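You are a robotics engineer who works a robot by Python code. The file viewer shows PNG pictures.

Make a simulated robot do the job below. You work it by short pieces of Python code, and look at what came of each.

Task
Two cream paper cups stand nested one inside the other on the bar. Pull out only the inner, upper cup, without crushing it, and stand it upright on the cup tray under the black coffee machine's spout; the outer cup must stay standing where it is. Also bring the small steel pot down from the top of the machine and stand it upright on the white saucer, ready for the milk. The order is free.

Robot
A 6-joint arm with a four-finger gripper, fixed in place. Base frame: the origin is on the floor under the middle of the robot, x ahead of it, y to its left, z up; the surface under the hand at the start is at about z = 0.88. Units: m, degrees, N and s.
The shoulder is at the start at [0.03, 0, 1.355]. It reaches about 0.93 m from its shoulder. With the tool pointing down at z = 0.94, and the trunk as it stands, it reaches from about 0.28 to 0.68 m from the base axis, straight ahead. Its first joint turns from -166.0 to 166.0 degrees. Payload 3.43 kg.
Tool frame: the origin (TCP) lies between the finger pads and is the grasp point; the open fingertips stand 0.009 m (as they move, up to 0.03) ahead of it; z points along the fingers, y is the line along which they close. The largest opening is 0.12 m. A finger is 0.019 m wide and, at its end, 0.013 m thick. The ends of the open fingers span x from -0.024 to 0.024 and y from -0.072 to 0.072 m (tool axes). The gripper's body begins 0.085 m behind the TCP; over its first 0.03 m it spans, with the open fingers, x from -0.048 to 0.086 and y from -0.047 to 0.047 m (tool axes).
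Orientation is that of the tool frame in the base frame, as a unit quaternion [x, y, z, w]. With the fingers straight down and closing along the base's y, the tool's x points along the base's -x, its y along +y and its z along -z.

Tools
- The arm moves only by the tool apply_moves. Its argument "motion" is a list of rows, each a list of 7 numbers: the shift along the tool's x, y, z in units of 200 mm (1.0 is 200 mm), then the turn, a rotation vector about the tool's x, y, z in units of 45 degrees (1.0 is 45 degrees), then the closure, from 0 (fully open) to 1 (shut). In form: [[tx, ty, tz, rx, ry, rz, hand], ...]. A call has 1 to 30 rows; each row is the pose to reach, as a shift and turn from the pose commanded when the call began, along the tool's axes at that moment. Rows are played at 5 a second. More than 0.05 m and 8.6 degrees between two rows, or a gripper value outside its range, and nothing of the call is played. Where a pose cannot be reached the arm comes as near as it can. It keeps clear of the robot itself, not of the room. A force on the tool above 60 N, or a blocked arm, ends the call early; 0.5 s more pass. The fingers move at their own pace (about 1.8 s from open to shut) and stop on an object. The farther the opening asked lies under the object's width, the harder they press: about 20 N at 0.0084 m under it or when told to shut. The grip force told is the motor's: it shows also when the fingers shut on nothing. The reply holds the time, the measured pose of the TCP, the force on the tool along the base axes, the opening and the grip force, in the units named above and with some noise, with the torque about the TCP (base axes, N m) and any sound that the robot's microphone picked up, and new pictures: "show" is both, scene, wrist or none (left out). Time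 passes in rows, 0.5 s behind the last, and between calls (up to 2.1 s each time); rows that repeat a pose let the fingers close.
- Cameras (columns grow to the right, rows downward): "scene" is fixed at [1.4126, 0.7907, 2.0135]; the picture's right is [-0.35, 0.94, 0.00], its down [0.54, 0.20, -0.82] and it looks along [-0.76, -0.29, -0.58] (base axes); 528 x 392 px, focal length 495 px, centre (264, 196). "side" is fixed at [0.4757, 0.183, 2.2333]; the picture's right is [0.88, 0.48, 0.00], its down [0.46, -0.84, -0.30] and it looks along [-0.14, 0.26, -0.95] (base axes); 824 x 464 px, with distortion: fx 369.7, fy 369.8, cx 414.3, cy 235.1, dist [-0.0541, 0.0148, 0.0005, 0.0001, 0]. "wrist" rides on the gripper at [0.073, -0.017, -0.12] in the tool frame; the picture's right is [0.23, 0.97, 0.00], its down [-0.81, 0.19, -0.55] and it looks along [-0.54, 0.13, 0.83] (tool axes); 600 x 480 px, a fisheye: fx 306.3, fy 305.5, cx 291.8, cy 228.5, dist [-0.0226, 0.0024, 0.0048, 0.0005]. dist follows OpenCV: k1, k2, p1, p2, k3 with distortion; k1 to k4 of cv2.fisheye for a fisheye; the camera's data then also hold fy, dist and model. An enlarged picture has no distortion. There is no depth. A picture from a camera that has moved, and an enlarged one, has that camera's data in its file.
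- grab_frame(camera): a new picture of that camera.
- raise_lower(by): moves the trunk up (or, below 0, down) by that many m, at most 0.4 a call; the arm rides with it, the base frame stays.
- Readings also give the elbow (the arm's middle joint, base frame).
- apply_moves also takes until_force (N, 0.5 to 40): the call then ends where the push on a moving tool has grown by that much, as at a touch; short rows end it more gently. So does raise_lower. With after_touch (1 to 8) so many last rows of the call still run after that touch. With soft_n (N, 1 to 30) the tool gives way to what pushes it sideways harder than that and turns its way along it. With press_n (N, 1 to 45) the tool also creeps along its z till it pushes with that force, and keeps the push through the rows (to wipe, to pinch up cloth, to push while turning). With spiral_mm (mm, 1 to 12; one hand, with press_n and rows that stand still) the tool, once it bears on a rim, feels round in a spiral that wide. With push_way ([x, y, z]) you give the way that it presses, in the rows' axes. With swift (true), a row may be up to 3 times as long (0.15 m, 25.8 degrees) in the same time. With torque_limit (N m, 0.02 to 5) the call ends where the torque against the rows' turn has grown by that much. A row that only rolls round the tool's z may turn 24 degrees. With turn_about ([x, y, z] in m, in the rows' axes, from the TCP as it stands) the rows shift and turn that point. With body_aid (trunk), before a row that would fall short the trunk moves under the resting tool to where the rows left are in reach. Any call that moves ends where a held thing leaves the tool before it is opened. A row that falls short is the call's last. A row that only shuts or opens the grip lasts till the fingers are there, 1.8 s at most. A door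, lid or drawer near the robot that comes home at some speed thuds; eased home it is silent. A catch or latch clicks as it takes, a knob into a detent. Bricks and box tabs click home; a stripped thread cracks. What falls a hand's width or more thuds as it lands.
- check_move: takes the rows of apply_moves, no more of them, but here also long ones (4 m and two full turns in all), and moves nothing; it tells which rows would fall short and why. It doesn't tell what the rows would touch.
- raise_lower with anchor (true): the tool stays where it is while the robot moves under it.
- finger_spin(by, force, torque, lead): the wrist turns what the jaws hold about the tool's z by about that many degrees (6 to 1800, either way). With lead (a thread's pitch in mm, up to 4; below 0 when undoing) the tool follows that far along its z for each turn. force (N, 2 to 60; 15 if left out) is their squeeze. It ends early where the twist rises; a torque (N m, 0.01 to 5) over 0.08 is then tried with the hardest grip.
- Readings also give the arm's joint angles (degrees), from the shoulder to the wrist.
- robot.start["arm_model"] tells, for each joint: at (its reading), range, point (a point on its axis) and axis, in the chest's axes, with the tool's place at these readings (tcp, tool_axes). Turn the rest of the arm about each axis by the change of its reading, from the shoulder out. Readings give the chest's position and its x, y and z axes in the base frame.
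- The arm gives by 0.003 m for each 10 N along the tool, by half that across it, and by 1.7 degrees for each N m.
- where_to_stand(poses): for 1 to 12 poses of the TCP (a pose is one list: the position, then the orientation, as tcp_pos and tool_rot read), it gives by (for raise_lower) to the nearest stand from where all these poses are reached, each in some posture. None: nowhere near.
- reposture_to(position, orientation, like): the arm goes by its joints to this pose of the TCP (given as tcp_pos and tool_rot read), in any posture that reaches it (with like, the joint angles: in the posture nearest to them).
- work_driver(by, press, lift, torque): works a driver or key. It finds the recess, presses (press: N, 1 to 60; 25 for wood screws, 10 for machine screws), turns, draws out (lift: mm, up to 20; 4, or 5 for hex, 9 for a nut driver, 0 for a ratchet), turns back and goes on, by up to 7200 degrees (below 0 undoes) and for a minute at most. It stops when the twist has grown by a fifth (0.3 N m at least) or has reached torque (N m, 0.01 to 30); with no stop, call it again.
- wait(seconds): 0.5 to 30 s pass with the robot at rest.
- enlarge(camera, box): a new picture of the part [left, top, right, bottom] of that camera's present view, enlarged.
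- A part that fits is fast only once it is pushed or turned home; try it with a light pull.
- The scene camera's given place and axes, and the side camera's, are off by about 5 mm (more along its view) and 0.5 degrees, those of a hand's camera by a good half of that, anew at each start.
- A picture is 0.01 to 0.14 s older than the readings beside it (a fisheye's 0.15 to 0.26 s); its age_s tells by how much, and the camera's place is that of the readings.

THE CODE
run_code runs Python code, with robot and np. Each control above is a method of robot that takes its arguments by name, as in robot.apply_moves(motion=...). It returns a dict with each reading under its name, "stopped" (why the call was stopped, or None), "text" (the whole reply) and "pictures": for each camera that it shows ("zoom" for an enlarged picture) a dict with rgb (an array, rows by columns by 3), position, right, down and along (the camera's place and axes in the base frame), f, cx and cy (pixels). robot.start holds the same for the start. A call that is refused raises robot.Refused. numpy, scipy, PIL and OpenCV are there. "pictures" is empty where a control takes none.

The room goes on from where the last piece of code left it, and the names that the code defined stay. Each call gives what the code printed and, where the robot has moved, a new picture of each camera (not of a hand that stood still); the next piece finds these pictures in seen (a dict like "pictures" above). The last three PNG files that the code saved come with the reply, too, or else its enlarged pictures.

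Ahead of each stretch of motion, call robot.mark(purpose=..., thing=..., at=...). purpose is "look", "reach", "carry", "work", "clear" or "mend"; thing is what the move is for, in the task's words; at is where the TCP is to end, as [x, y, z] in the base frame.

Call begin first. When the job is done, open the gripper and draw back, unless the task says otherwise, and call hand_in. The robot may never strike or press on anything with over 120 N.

Request:
begin()

```text
The code runs in /workdir/runs/start0.
t: 0.0
tcp_pos: [0.3696, 0.2706, 1.5976]
tool_rot: [0.001, 1.0, 0.0, 0.0]
force: [-0.3, 0.3, -0.7]
torque: [0.0, -0.03, 0.02]
width: 0.1197
gripper_force: 0.0
joint angles: [-38.7, 19.5, 0.0, 45.7, 0.0, 114.7, 38.7]
elbow: [0.1481, 0.0973, 1.6768]
trunk travel left (down, up): [-0.266, 0.174]
chest position: [-0.0007, -0.0005, 1.3548]
chest axes: [[1.0, 0.0, 0.0], [0.0, 1.0, 0.0], [0.0, 0.0, 1.0]]
at 0 s; pictures: scene, wrist, side
```

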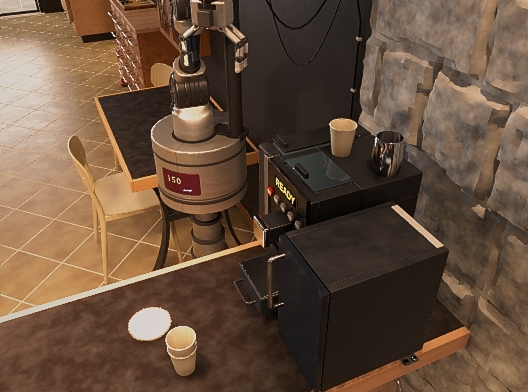

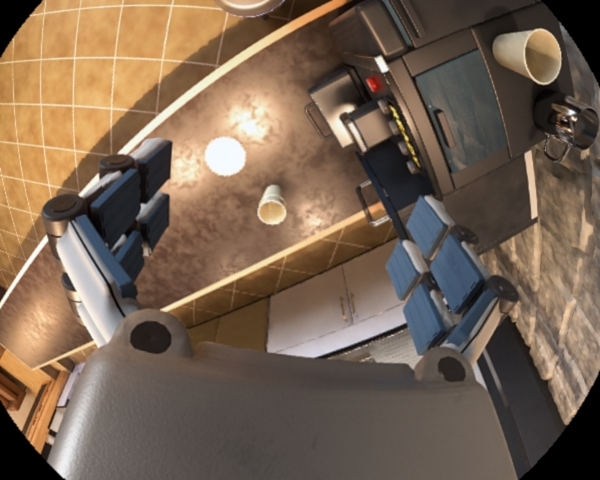

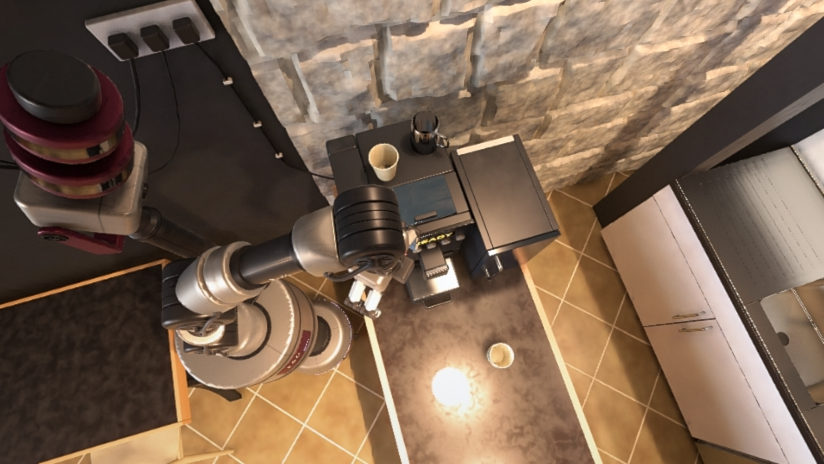

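```python
from PIL import Image
print(robot.start.keys())
print(robot.start['arm_model'])
for k,p in robot.start['pictures'].items():
    print(k,{a:(b if a!='rgb' else b.shape) for a,b in p.items()})
Z={}
def zoom(name,cam,box):
    r=robot.enlarge(camera=cam,box=box)
    p=r['pictures']['zoom']; Z[name]=p
    Image.fromarray(p['rgb']).save(name+'.png')
    print(name,{a:(b if a!='rgb' else b.shape) for a,b in p.items()})
    return p
zoom('sc_cups','scene',[115,290,225,385])
zoom('sc_pot','scene',[320,105,420,190])
zoom('sc_tray','scene',[220,170,340,330])
```

```text
dict_keys(['stopped', 'text', 't', 'tcp_pos', 'tool_rot', 'force', 'torque', 'width', 'gripper_force', 'joint angles', 'elbow', 'trunk travel left (down, up)', 'chest position', 'chest axes', 'pictures', 'arm_model'])
{'at': [-38.67, 19.53, 0.0, 45.74, 0.0, 114.73, 38.67], 'range': [[-164.0, 164.0], [-84.0, 118.0], [0.0, 0.0], [2.0, 147.0], [-164.0, 164.0], [-115.0, 115.0], [-172.0, 172.0]], 'point': [[0.03, 0.0, -0.1638], [0.03, 0.0, 0.0], [0.0577, 0.0222, 0.1], [0.1495, 0.0957, 0.3209], [0.2115, 0.1453, 0.3982], [0.3689, 0.2712, 0.491], [0.3689, 0.2712, 0.421]], 'axis': [[0.0, 0.0, -1.0], [-0.6248, 0.7808, 0.0], [0.0, 0.0, 0.0], [-0.6248, 0.7808, 0.0], [0.7092, 0.5675, 0.4183], [-0.6248, 0.7808, 0.0], [0.0, 0.0, -1.0]], 'slides': [False, False, False, False, False, False, False], 'tcp': [0.3689, 0.2712, 0.243], 'tool_axes': [[-1.0, 0.0, 0.0], [0.0, 1.0, 0.0], [0.0, 0.0, -1.0]]}
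scene {'position': array([1.4126, 0.7907, 2.0135]), 'right': array([-0.3519,  0.936 ,  0.    ]), 'down': array([ 0.54  ,  0.203 , -0.8168]), 'along': array([-0.7645, -0.2875, -0.5769]), 'f': 494.7, 'cx': 264.0, 'cy': 196.0, 'age_s': 0.082, 'rgb': (392, 528, 3)}
wrist {'position': array([0.2959, 0.253 , 1.7186]), 'right': array([-2.310e-01,  9.729e-01, -3.000e-04]), 'down': array([0.8104, 0.1926, 0.5534]), 'along': array([ 0.5385,  0.1276, -0.8329]), 'f': 306.3, 'cx': 291.8, 'cy': 228.5, 'fy': 305.5, 'dist': array([-0.0226,  0.0024,  0.0048,  0.0005]), 'model': 'fisheye', 'age_s': 0.176, 'rgb': (480, 600, 3)}
side {'position': array([0.4757, 0.183 , 2.2333]), 'right': array([0.8765, 0.4814, 0.    ]), 'down': array([ 0.4597, -0.837 , -0.2968]), 'along': array([-0.1429,  0.2601, -0.955 ]), 'f': 369.7, 'cx': 414.3, 'cy': 235.1, 'fy': 369.8, 'dist': array([-0.0541,  0.0148,  0.0005,  0.0001,  0.    ]), 'model': 'radial', 'age_s': 0.107, 'rgb': (464, 824, 3)}
sc_cups {'position': array([1.4126, 0.7907, 2.0135]), 'right': array([-0.3519,  0.936 ,  0.    ]), 'down': array([ 0.54  ,  0.203 , -0.8168]), 'along': array([-0.7645, -0.2875, -0.5769]), 'f': 2041.4, 'cx': 651.9, 'cy': -387.9, 'age_s': 0.082, 'rgb': (392, 528, 3)}
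sc_pot {'position': array([1.4126, 0.7907, 2.0135]), 'right': array([-0.3519,  0.936 ,  0.    ]), 'down': array([ 0.54  ,  0.203 , -0.8168]), 'along': array([-0.7645, -0.2875, -0.5769]), 'f': 2281.6, 'cx': -224.8, 'cy': 419.7, 'age_s': 0.082, 'rgb': (392, 528, 3)}
sc_tray {'position': array([1.4126, 0.7907, 2.0135]), 'right': array([-0.3519,  0.936 ,  0.    ]), 'down': array([ 0.54  ,  0.203 , -0.8168]), 'along': array([-0.7645, -0.2875, -0.5769]), 'f': 1212.1, 'cx': 224.8, 'cy': 63.7, 'age_s': 0.082, 'rgb': (392, 528, 3)}
at 0 s; pictures: sc_cups.png, sc_pot.png, sc_tray.png
```

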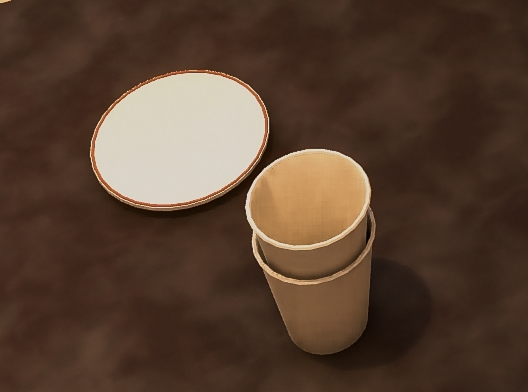

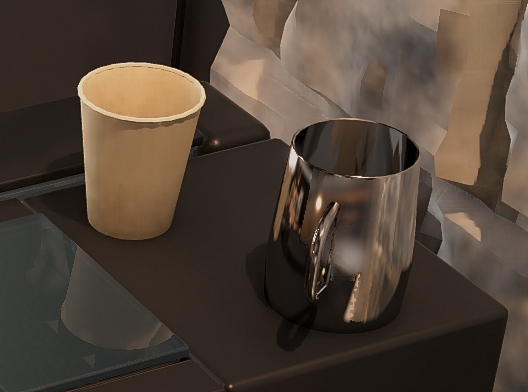

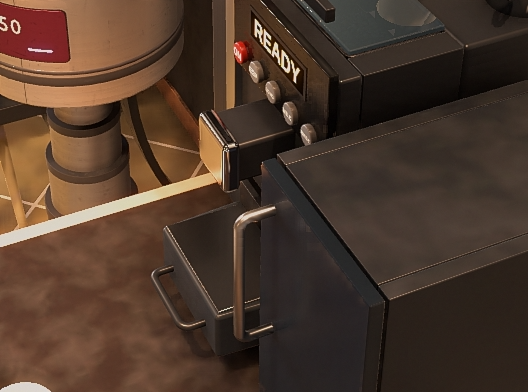

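```python
zoom('sd_cups','side',[410,330,550,420])
zoom('sd_pot','side',[350,100,490,190])
zoom('sd_tray','side',[380,220,520,320])
```

```text
sd_cups {'position': array([0.4757, 0.183 , 2.2333]), 'right': array([0.8765, 0.4814, 0.    ]), 'down': array([ 0.4597, -0.837 , -0.2968]), 'along': array([-0.1429,  0.2601, -0.955 ]), 'f': 1826.2, 'cx': 80.9, 'cy': -470.3, 'age_s': 0.107, 'rgb': (460, 824, 3)}
sd_pot {'position': array([0.4757, 0.183 , 2.2333]), 'right': array([0.8765, 0.4814, 0.    ]), 'down': array([ 0.4597, -0.837 , -0.2968]), 'along': array([-0.1429,  0.2601, -0.955 ]), 'f': 1862.6, 'cx': 382.9, 'cy': 687.1, 'age_s': 0.107, 'rgb': (460, 824, 3)}
sd_tray {'position': array([0.4757, 0.183 , 2.2333]), 'right': array([0.8765, 0.4814, 0.    ]), 'down': array([ 0.4597, -0.837 , -0.2968]), 'along': array([-0.1429,  0.2601, -0.955 ]), 'f': 1689.5, 'cx': 247.3, 'cy': 69.1, 'age_s': 0.107, 'rgb': (460, 824, 3)}
at 0 s; pictures: sd_cups.png, sd_pot.png, sd_tray.png
```

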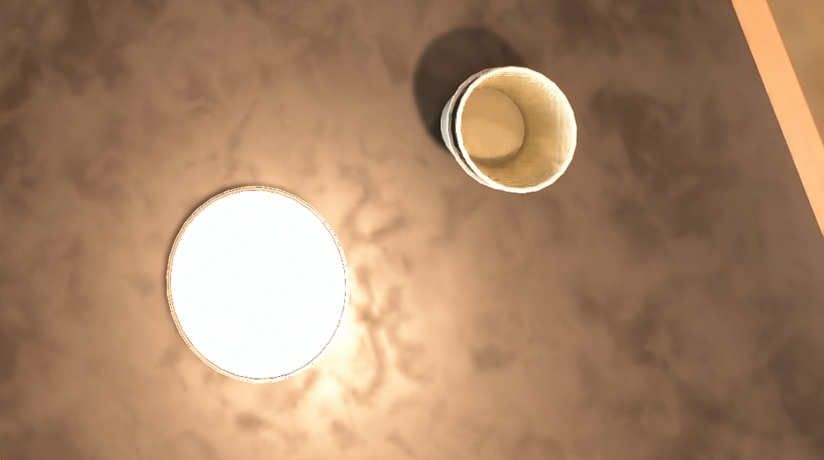

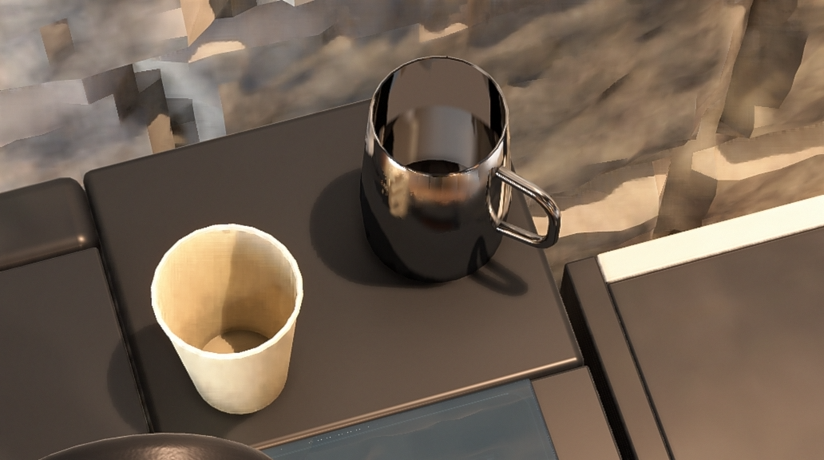

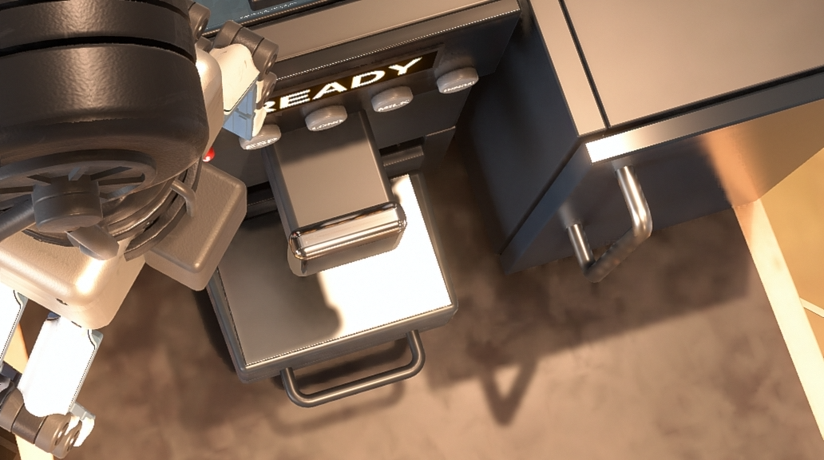

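```python
zoom('w_cups','wrist',[190,125,310,235])
zoom('w_pot','wrist',[480,20,600,175])
zoom('w_tray','wrist',[290,45,440,185])
```

```text
w_cups {'position': array([0.2959, 0.253 , 1.7186]), 'right': array([-2.310e-01,  9.729e-01, -3.000e-04]), 'down': array([0.8104, 0.1926, 0.5534]), 'along': array([ 0.5385,  0.1276, -0.8329]), 'f': 1415.1, 'cx': 511.9, 'cy': 545.1, 'age_s': 0.176, 'rgb': (600, 600, 3)}
w_pot {'position': array([0.2959, 0.253 , 1.7186]), 'right': array([-2.310e-01,  9.729e-01, -3.000e-04]), 'down': array([0.8104, 0.1926, 0.5534]), 'along': array([ 0.5385,  0.1276, -0.8329]), 'f': 309.5, 'cx': -63.9, 'cy': 663.6, 'age_s': 0.176, 'rgb': (600, 600, 3)}
w_tray {'position': array([0.2959, 0.253 , 1.7186]), 'right': array([-2.310e-01,  9.729e-01, -3.000e-04]), 'down': array([0.8104, 0.1926, 0.5534]), 'along': array([ 0.5385,  0.1276, -0.8329]), 'f': 955.9, 'cx': 6.2, 'cy': 736.9, 'age_s': 0.176, 'rgb': (600, 600, 3)}
at 0 s; pictures: w_cups.png, w_pot.png, w_tray.png
```

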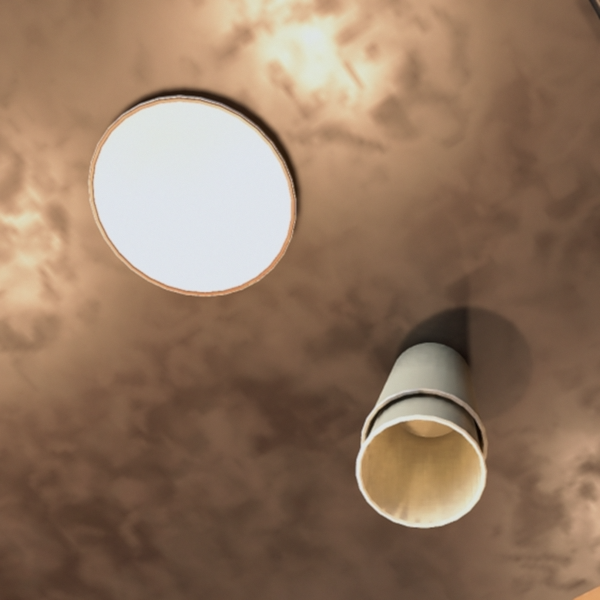

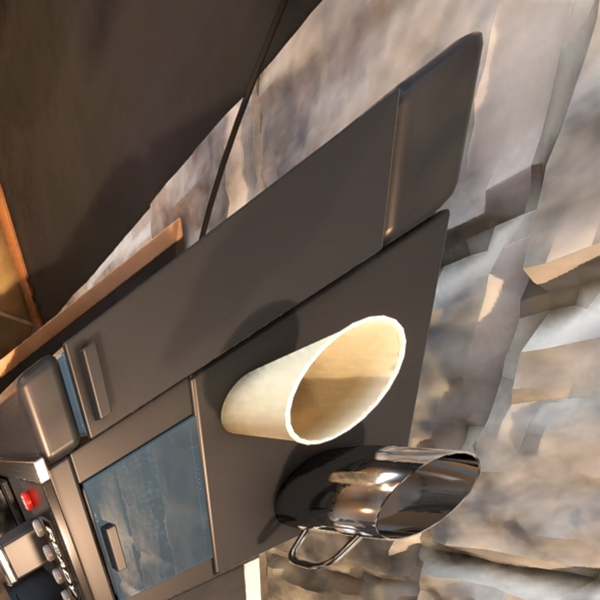

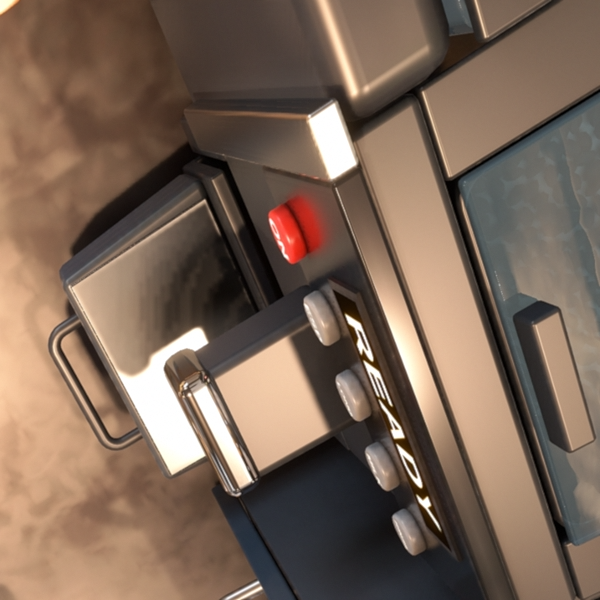

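```python
import cv2
from scipy.spatial.transform import Rotation as R
from scipy.optimize import least_squares
np.set_printoptions(precision=4,suppress=True,linewidth=160)
def ray(p,u,v):
    if isinstance(p,str): p=Z[p]
    if 'dist' in p:
        K=np.array([[p['f'],0,p['cx']],[0,p['fy'],p['cy']],[0,0,1]])
        pt=np.array([[[u,v]]],float)
        x,y=(cv2.fisheye.undistortPoints(pt,K,p['dist']) if p['model']=='fisheye' else cv2.undistortPoints(pt,K,p['dist']))[0,0]
    else: x,y=(u-p['cx'])/p['f'],(v-p['cy'])/p['f']
    d=p['right']*x+p['down']*y+p['along']
    return np.array(p['position']),d/np.linalg.norm(d)
def proj(p,X):
    if isinstance(p,str): p=Z[p]
    X=np.atleast_2d(X)-p['position']
    c=np.stack([X@p['right'],X@p['down'],X@p['along']],1)
    if 'dist' in p:
        K=np.array([[p['f'],0,p['cx']],[0,p['fy'],p['cy']],[0,0,1]])
        if p['model']=='fisheye': return cv2.fisheye.projectPoints(c[None].astype(float),np.zeros(3),np.zeros(3),K,p['dist'])[0].reshape(-1,2)
        return cv2.projectPoints(c,np.zeros(3),np.zeros(3),K,p['dist'])[0].reshape(-1,2)
    return np.stack([p['cx']+p['f']*c[:,0]/c[:,2],p['cy']+p['f']*c[:,1]/c[:,2]],1)
def tri(*obs):
    A=np.zeros((3,3));b=np.zeros(3);L=[]
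    for o in obs:
        c,d=ray(*o);M=np.eye(3)-np.outer(d,d);A+=M;b+=M@c;L.append((c,M))
    X=np.linalg.solve(A,b)
    return X,[round(float(np.linalg.norm(M@(X-c))),4) for c,M in L]
def onz(p,u,v,z):
    c,d=ray(p,u,v);return c+d*(z-c[2])/d[2]
print('saucer',tri(('sc_cups',180,138),('sd_cups',257,284),('w_cups',193,195)))
print('inner rim',tri(('sc_cups',309,199),('sd_cups',517,129),('w_cups',421,471)))
print('pot rim',tri(('sc_pot',356,148),('sd_pot',439,116),('w_pot',432,495)))
print('cup3 rim',tri(('sc_pot',142,92),('sd_pot',227,291),('w_pot',346,381)))
print('tray FL',tri(('sc_tray',165,227),('sd_tray',246,367),('w_tray',70,287)))
print('tray FR',tri(('sc_tray',219,311),('sd_tray',453,305),('w_tray',171,476)))
print('spout top FL',tri(('sc_tray',203,113),('sd_tray',293,243),('w_tray',183,385)))
print('spout top FR',tri(('sc_tray',227,147),('sd_tray',404,212),('w_tray',237,493)))
print('red',tri(('sc_tray',240,52),('w_tray',279,238)))
```

```text
saucer (array([0.6345, 0.1361, 0.8823]), [0.0068, 0.0064, 0.0039])
inner rim (array([0.7263, 0.3022, 0.9959]), [0.0054, 0.0049, 0.0035])
pot rim (array([0.2231, 0.6977, 1.3955]), [0.0035, 0.0029, 0.0054])
cup3 rim (array([0.1726, 0.5629, 1.3812]), [0.0021, 0.003, 0.0044])
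tray FL (array([0.394 , 0.3243, 0.9732]), [0.0035, 0.0036, 0.0024])
tray FR (array([0.5068, 0.4385, 0.9774]), [0.0045, 0.0043, 0.003])
spout top FL (array([0.3989, 0.3815, 1.1728]), [0.0014, 0.0027, 0.004])
spout top FR (array([0.4504, 0.4314, 1.1762]), [0.0005, 0.0039, 0.0038])
red (array([0.3172, 0.3947, 1.2067]), [0.0029, 0.0029])
at 0 s; pictures: none, as the robot has not moved
```

```python
def zoom(name,cam,box,scale=1):
    r=robot.enlarge(camera=cam,box=box)
    p=r['pictures']['zoom']
    if scale!=1:
        p=dict(p); p['rgb']=cv2.resize(p['rgb'],None,fx=scale,fy=scale,interpolation=cv2.INTER_CUBIC)
        p['f']*=scale;p['cx']*=scale;p['cy']*=scale
    Z[name]=p
    Image.fromarray(p['rgb']).save(name+'.png')
    return p
zoom('sc_spout','scene',[228,200,308,260],2)
zoom('sc_tray2','scene',[222,248,302,312],2)
zoom('sc_cups2','scene',[140,320,224,382],2);
```

```text
at 0 s; pictures: sc_spout.png, sc_tray2.png, sc_cups2.png
```

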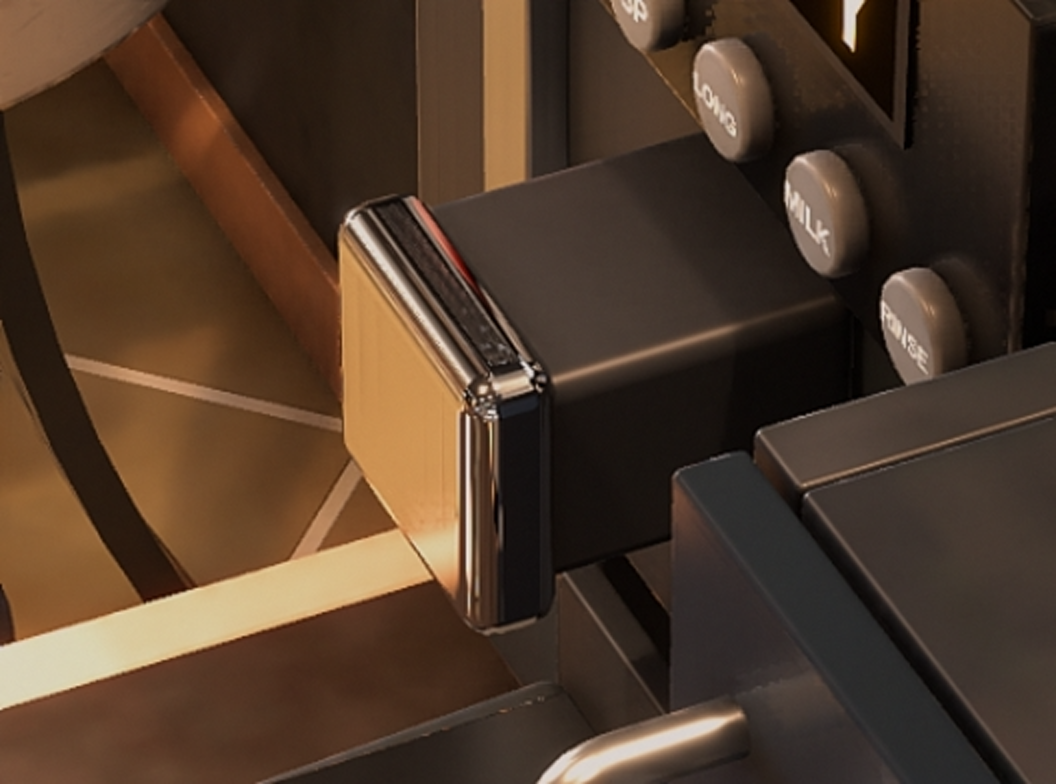

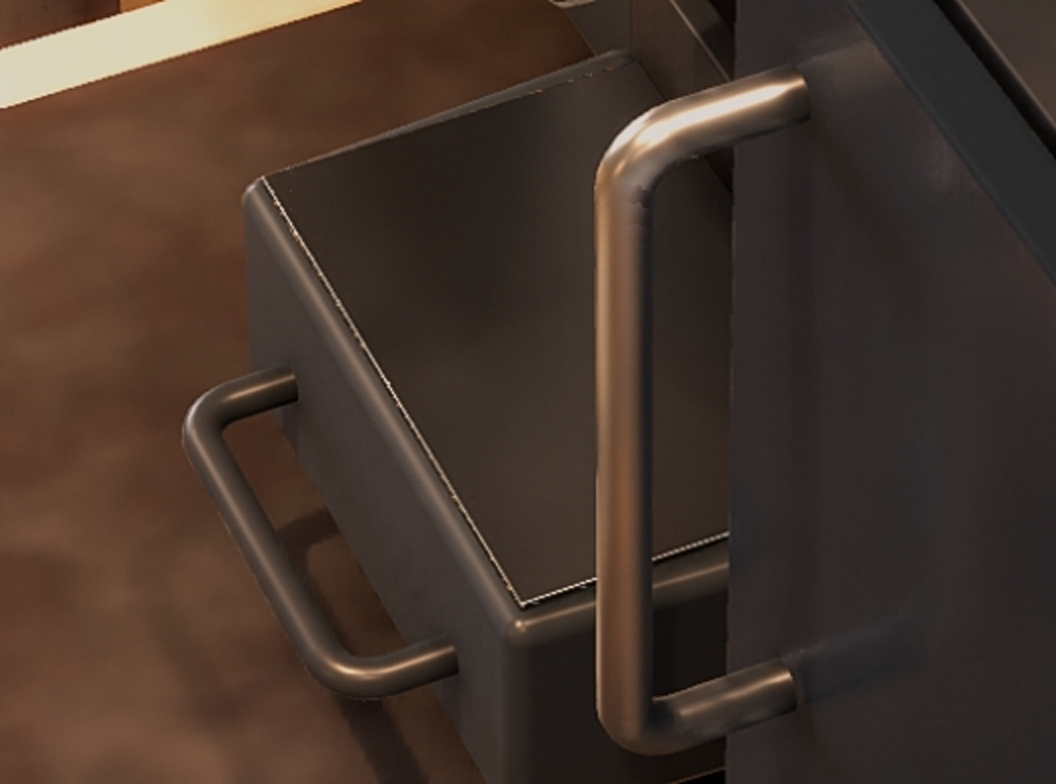

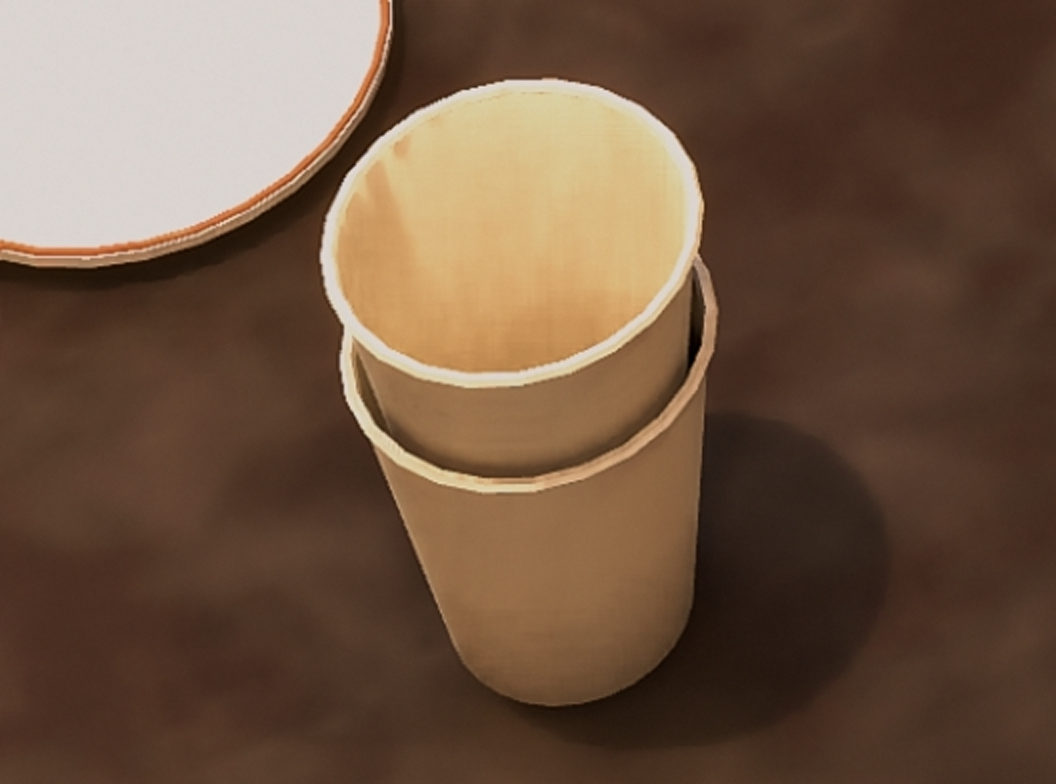

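```python
zoom('sc_top','scene',[130,0,440,230],2)
zoom('sd_mid','side',[250,80,610,340],1.5)
zoom('w_fing','wrist',[30,100,530,400],1.5);
```

```text
at 0 s; pictures: sc_top.png, sd_mid.png, w_fing.png
```

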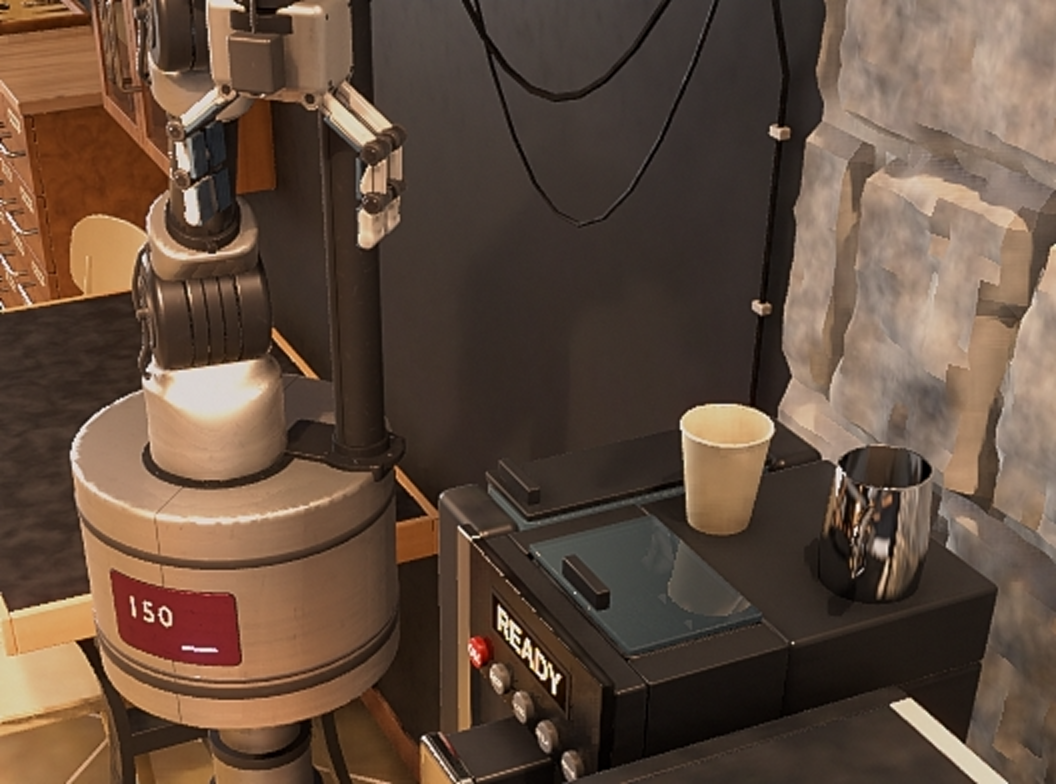

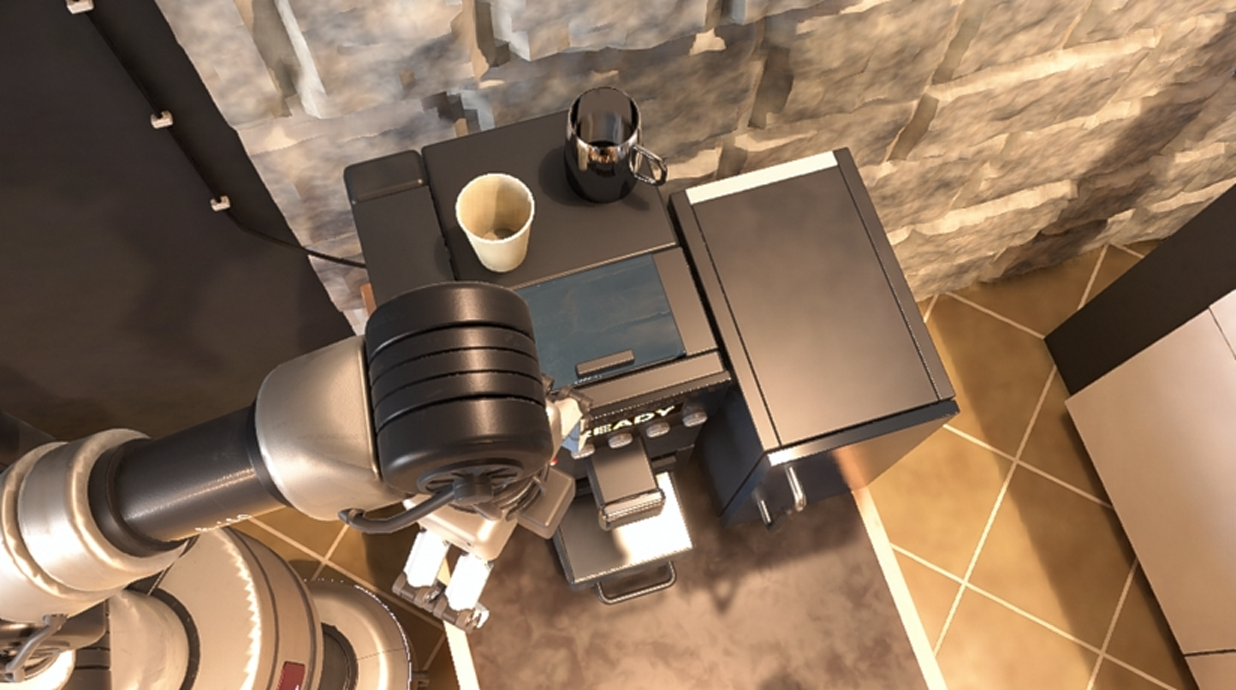

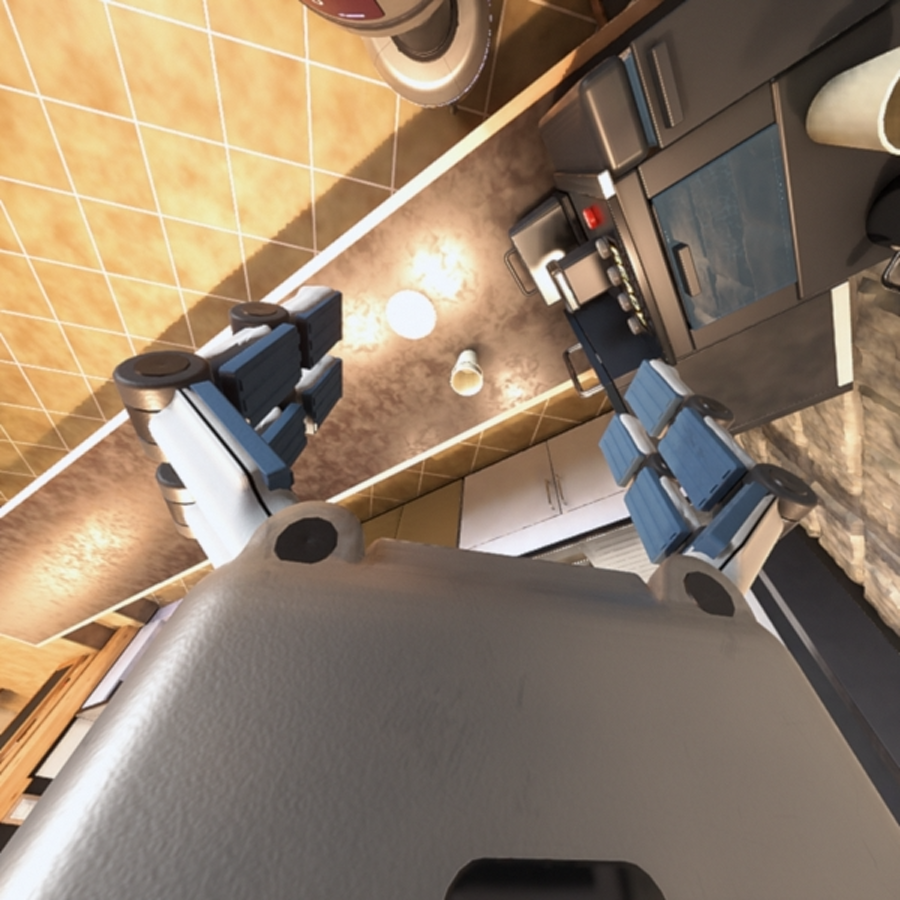

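```python
from scipy.ndimage import map_coordinates, gaussian_filter
def refine(name,pts,rng=3,dense=False):
    pts=np.array(pts,np.float32)
    g=gaussian_filter(Z[name]['rgb'].astype(float).mean(2),0.8)
    (cx,cy),(a,b),ang=cv2.fitEllipse(pts); an=np.radians(ang)
    Rm=np.array([[np.cos(an),-np.sin(an)],[np.sin(an),np.cos(an)]])
    if dense:
        t=np.linspace(0,2*np.pi,24,endpoint=False); pts=(Rm@np.stack([a/2*np.cos(t),b/2*np.sin(t)])).T+[cx,cy]
    out=[]
    for p in pts:
        q=Rm.T@(p-[cx,cy]); n=Rm@np.array([q[0]/a**2,q[1]/b**2]); n/=np.linalg.norm(n)
        s=np.linspace(-rng,rng,8*rng+1); P=p+s[:,None]*n
        v=map_coordinates(g,[P[:,1],P[:,0]],order=1); d=np.abs(np.gradient(v))
        out.append(P[np.argmax(d)]+0.5)
    return np.array(out)
C={}
C['inner']=[('sc_cups2',refine('sc_cups2',[(321,258),(327,215),(350,168),(400,121),(470,88),(545,78),(620,93),(680,140),(703,205),(697,255),(660,320),(600,364),(540,383),(480,388),(410,374),(355,338)])),
 ('sd_cups',refine('sd_cups',[(456,127),(466,93),(490,72),(515,66),(545,75),(568,98),(577,130),(569,163),(548,185),(520,193),(490,184),(465,160)],2)),
 ('w_cups',refine('w_cups',[(356,470),(364,443),(385,423),(418,415),(450,421),(476,442),(487,472),(478,502),(455,521),(423,528),(390,520),(365,498)],2))]
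C['outer']=[('sc_cups2',refine('sc_cups2',[(341,370),(346,405),(375,446),(430,481),(490,493),(550,489),(610,465),(670,425),(706,370),(718,315),(712,280)])),
 ('w_cups',np.array([(362,432),(372,410),(395,394),(422,388),(450,393),(474,410),(486,433),(488,448)])+.5)]
C['saucer']=[('sc_cups',refine('sc_cups',[(91,150),(100,120),(125,93),(160,75),(195,69),(235,78),(260,98),(270,125),(260,160),(235,186),(200,203),(165,208),(125,200),(100,178)],2)),
 ('sd_cups',refine('sd_cups',[(167,282),(178,237),(210,200),(256,186),(303,200),(335,236),(348,284),(336,334),(303,369),(258,383),(212,368),(179,331)],2)),
 ('w_cups',refine('w_cups',[(89,188),(100,143),(135,108),(183,95),(235,111),(275,148),(297,205),(285,255),(250,286),(203,296),(150,281),(108,243)],2))]
C['pot']=[('sc_pot',np.array([(291,143),(300,128),(325,119),(352,118),(385,124),(410,138),(420,155),(410,170),(385,177),(358,177),(325,170),(300,157)])+.5),
 ('sd_pot',np.array([(369,112),(378,85),(403,64),(438,56),(475,64),(500,86),(510,118),(502,148),(475,170),(440,176),(403,167),(378,143)])+.5),
 ('w_pot',np.array([(378,522),(384,497),(405,471),(435,455),(462,451),(480,461),(476,484),(455,511),(425,531),(395,539)])+.5)]
C['cup3']=[('sc_pot',refine('sc_pot',[(78,89),(87,73),(110,64),(138,62),(170,66),(195,78),(206,95),(198,111),(175,120),(148,122),(115,117),(88,104)],2)),
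 ('sd_pot',refine('sd_pot',[(151,293),(160,260),(190,233),(230,224),(268,233),(294,257),(303,288),(294,322),(265,349),(225,359),(186,349),(160,324)],2)),
 ('w_pot',refine('w_pot',[(285,415),(295,380),(320,346),(352,323),(383,315),(403,325),(406,350),(394,385),(368,417),(335,439),(305,444),(290,434)],3))]
PT={'trayFL':[('sc_tray2',263,178),('sd_tray',246,367),('w_tray',70,287)],
    'trayFR':[('sc_tray2',523,605),('sd_tray',453,305),('w_tray',171,476)],
    'red':[('sc_tray',238,52),('w_tray',279,238)],
    'long':[('sc_spout',717,104),('sd_tray',327,123),('w_tray',346,399)],
    'milk':[('sc_spout',809,217),('sd_tray',393,105),('w_tray',377,468)],
    'rinse':[('sc_spout',907,334),('sd_tray',459,86),('w_tray',404,533)],
    'lidBR':[('sc_pot',188,349),('sd_pot',530,380),('w_pot',212,559)],
   }
def camof(n): return {'sc':0,'sd':1,'w':2}[n.split('_')[0]]
def corr(p,e):
    q=dict(p); Rm=R.from_rotvec(e[3:]).as_matrix()
    q['position']=p['position']+e[:3]
    for k in('right','down','along'): q[k]=Rm@p[k]
    return q
def circ_res(p,pts,c):
    d=p['right']*((pts[:,:1]-p['cx'])/p['f'])+p['down']*((pts[:,1:]-p['cy'])/p['f'])+p['along']
    X=p['position']+d*((c[2]-p['position'][2])/d[:,2:])
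    return np.linalg.norm(X[:,:2]-c[:2],axis=1)-c[3]
c0={'inner':[.726,.302,.996,.04],'outer':[.726,.302,.97,.04],'saucer':[.6345,.136,.885,.065],'pot':[.223,.698,1.395,.035],'cup3':[.1726,.563,1.381,.04]}
x0=np.concatenate([np.zeros(18)]+[c0[k] for k in C]+[tri(*PT[k])[0] for k in PT])
def res(x):
    E=x[:18].reshape(3,6); r=[]
    for i,s in enumerate([1,1,.55]): r+= list(E[i,:3]/(0.004*s))+list(E[i,3:]/(np.radians(0.35)*s))
    j=18
    for k in C:
        for n,pts in C[k]: r+=list(circ_res(corr(Z[n],E[camof(n)]),pts,x[j:j+4])/0.0012)
        j+=4
    for k in PT:
        for n,u,v in PT[k]:
            c,d=ray(corr(Z[n],E[camof(n)]),u,v); r+=list(np.cross(d,x[j:j+3]-c)/0.0008)
        j+=3
    return np.array(r)
s=least_squares(res,x0); x=s.x; E=x[:18].reshape(3,6); sd=np.sqrt(np.diag(np.linalg.inv(s.jac.T@s.jac)))
print(s.cost,len(s.fun)); print(E[:,:3],np.degrees(E[:,3:]))
j=18;G={}
for k in C: G[k]=x[j:j+4];print(k,x[j:j+4],sd[j:j+4]);j+=4
for k in PT: G[k]=x[j:j+3];print(k,x[j:j+3],sd[j:j+3]);j+=3
def Zc(n): return corr(Z[n],E[camof(n)])
```

```text
43.15255817169307 245
[[-0.0008  0.0014  0.006 ]
 [-0.0009 -0.0011 -0.0055]
 [ 0.0005 -0.0001 -0.0002]] [[-0.3582  0.1176  0.1782]
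 [-0.0028  0.3191  0.015 ]
 [-0.0122  0.0746 -0.1277]]
inner [0.7199 0.2979 1.0043 0.0384] [0.0026 0.0028 0.0041 0.0002]
outer [0.7199 0.298  0.9715 0.0384] [0.0026 0.0028 0.0044 0.0005]
saucer [0.6293 0.1343 0.8951 0.0619] [0.0028 0.0031 0.0048 0.0003]
pot [0.2242 0.6897 1.4031 0.0362] [0.0026 0.0027 0.0029 0.0002]
cup3 [0.1755 0.5556 1.392  0.0386] [0.0026 0.0025 0.0029 0.0003]
trayFL [0.3905 0.3207 0.9859] [0.0028 0.0027 0.0044]
trayFR [0.5023 0.4333 0.9863] [0.0027 0.0027 0.0043]
red [0.318  0.3885 1.2198] [0.0026 0.0024 0.0034]
long [0.3786 0.4497 1.2183] [0.0025 0.0024 0.0034]
milk [0.4084 0.4801 1.218 ] [0.0024 0.0024 0.0033]
rinse [0.4386 0.5105 1.2183] [0.0024 0.0025 0.0033]
lidBR [0.3193 0.6236 1.3108] [0.0025 0.0026 0.0031]
at 0 s; pictures: none, as the robot has not moved
```

```python
nF=np.array([1,-1,0])/2**.5; wR=np.array([1,1,0])/2**.5; up=np.array([0,0,1.])
def M(X): return np.array([X@nF,X@wR,X[2]])
def Mi(n,w,z): return nF*n+wR*w+up*z
def T(*obs):
    X,e=tri(*[(Zc(n),u,v) for n,u,v in obs]); return X,M(X),e
def onpl(n,u,v,nrm,val):
    c,d=ray(Zc(n) if isinstance(n,str) else n,u,v); return c+d*(val-c@nrm)/(d@nrm)
for k in G: print(k,M(G[k][:3]))
print('spout box top front-left',T(('sc_spout',430,208),('sd_tray',295,228),('w_tray',206,371)))
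print('spout box top front-right',T(('sc_spout',553,381),('sd_tray',390,200),('w_tray',255,470)))
a=T(('sc_spout',553,381),('sd_tray',390,200),('w_tray',255,470))[1]
print('spout box bottom',M(onpl('sc_spout',556,572,wR,a[1]+0.001)),' back top',M(onpl('sc_spout',836,298,wR,a[1])))
print('plate bottom',M(onpl('sc_spout',500,630,wR,a[1]+.005)),M(onpl('sc_spout',472,624,wR,a[1]+.003)))
print('tray back',M(onpl('sc_tray2',630,62,up,.986)),M(onpl('sd_tray',409,176,up,.986)),M(onpl('w_tray',204,199,up,.986)))
print('tray handle',T(('sc_tray2',205,425),('sd_tray',300,400),('w_tray',55,340)),T(('sc_tray2',345,680),('sd_tray',416,368),('w_tray',112,443)))
print('fridge handle top',T(('sc_tray2',625,160),('sd_tray',643,226)),'root',T(('sc_tray2',800,92),('sd_tray',624,168)))
print('fridge corner',T(('sc_spout',680,472),('sd_tray',591,161)))
# bases
def fitc(obs,z,c0):
    f=lambda c: np.concatenate([circ_res(Zc(n),np.array(p,float),np.array([c[0],c[1],z,c[2]])) for n,p in obs])
    s=least_squares(f,c0); return s.x,np.std(s.fun)
def fitz(obs,xy,c0):
    f=lambda c: np.concatenate([circ_res(Zc(n),np.array(p,float),np.array([xy[0],xy[1],c[0],c[1]])) for n,p in obs])
    s=least_squares(f,c0); return s.x,np.std(s.fun)
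print('outer base',fitz([('sc_cups2',[(465,670),(500,695),(555,706),(610,694),(660,665),(690,620)]),('w_cups',[(403,352),(415,345),(432,342),(450,347),(463,358)])],G['outer'],[.88,.027]))
print('cup3 base',fitz([('sc_pot',[(90,224),(105,235),(130,240),(155,237),(168,229)]),('sd_pot',[(205,400),(220,411),(240,414),(262,409),(280,394)]),('w_pot',[(228,394),(222,410),(221,422),(227,432)])],G['cup3'],[1.3,.027]))
print('pot base',fitz([('sc_pot',[(275,310),(300,326),(335,333),(370,330),(395,318)]),('sd_pot',[(385,265),(405,278),(430,282),(460,277),(485,262)])],G['pot'],[1.3,.04]))
print('top corner',T(('sc_pot',224,387),('sd_pot',579,360),('w_pot',216,574)))
print('top back left',T(('sc_pot',277,139),('sd_pot',88,174),('w_pot',447,211)))
print('pot handle',T(('sc_pot',332,208),('sd_pot',500,173),('w_pot',358,539)),T(('sc_pot',314,290),('sd_pot',545,243),('w_pot',293,557)))
print('pot handle out',T(('sc_pot',318,240),('sd_pot',553,207),('w_pot',325,565)))
```

```text
inner [0.2984 0.7196 1.0043]
outer [0.2983 0.7197 0.9715]
saucer [0.35   0.54   0.8951]
pot [-0.3292  0.6462  1.4031]
cup3 [-0.2688  0.5169  1.392 ]
trayFL [0.0493 0.5029 0.9859]
trayFR [0.0488 0.6616 0.9863]
red [-0.0499  0.4996  1.2198]
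long [-0.0503  0.5857  1.2183]
milk [-0.0506  0.6283  1.218 ]
rinse [-0.0509  0.6711  1.2183]
lidBR [-0.2152  0.6668  1.3108]
spout box top front-left (array([0.3886, 0.3876, 1.181 ]), array([0.0007, 0.5489, 1.181 ]), [0.001, 0.0019, 0.0027])
spout box top front-right (array([0.4333, 0.4328, 1.1803]), array([0.0004, 0.6124, 1.1803]), [0.0003, 0.0017, 0.002])
spout box bottom [-0.0003  0.6134  1.1294]  back top [-0.0653  0.6124  1.1808]
plate bottom [0.0146 0.6174 1.1218] [0.0201 0.6154 1.1239]
tray back [-0.0528  0.5018  0.986 ] [-0.0532  0.6607  0.986 ] [-0.0537  0.5034  0.986 ]
tray handle (array([0.4348, 0.3232, 0.9424]), array([0.0789, 0.536 , 0.9424]), [0.0001, 0.0005, 0.0005]) (array([0.5002, 0.3874, 0.942 ]), array([0.0797, 0.6276, 0.942 ]), [0.0002, 0.0014, 0.0012])
fridge handle top (array([0.5785, 0.4874, 1.2072]), array([0.0644, 0.7537, 1.2072]), [0.0009, 0.0009]) root (array([0.5522, 0.5143, 1.2112]), array([0.0268, 0.7541, 1.2112]), [0.0004, 0.0004])
fridge corner (array([0.5306, 0.4952, 1.2502]), array([0.025 , 0.7254, 1.2502]), [0.0012, 0.0012])
outer base (array([0.8855, 0.0271]), np.float64(0.00029431451860790613))
cup3 base (array([1.3034, 0.0257]), np.float64(0.00036743116755081067))
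pot base (array([1.3031, 0.039 ]), np.float64(0.0006691077365461476))
top corner (array([0.3362, 0.65  , 1.3026]), array([-0.2219,  0.6973,  1.3026]), [0.002, 0.0017, 0.0008])
top back left (array([0.0357, 0.622 , 1.3021]), array([-0.4145,  0.4651,  1.3021]), [0.0001, 0.0003, 0.0003])
pot handle (array([0.2638, 0.6856, 1.3853]), array([-0.2983,  0.6714,  1.3853]), [0.001, 0.0013, 0.0011]) (array([0.2937, 0.6837, 1.3463]), array([-0.2758,  0.6911,  1.3463]), [0.0019, 0.0012, 0.0009])
pot handle out (array([0.2943, 0.6837, 1.3804]), array([-0.2753,  0.6915,  1.3804]), [0.0005, 0.0005, 0.0008])
at 0 s; pictures: none, as the robot has not moved
```

```python
print('clip',T(('sc_top',780,131),('sd_mid',160,120)),T(('sc_top',761,309),('sd_mid',220,203)))
zoom('sc_wall','scene',[340,20,528,200],2)
zoom('sd_wall','side',[260,0,560,170],1.5)
zoom('sc_grip','scene',[165,0,270,80],2);
```

```text
clip (array([-0.1109,  0.4825,  1.5147]), array([-0.4196,  0.2627,  1.5147]), [0.0474, 0.0474]) (array([-0.1219,  0.4845,  1.344 ]), array([-0.4288,  0.2565,  1.344 ]), [0.0411, 0.0411])
at 0 s; pictures: sc_wall.png, sd_wall.png, sc_grip.png
```

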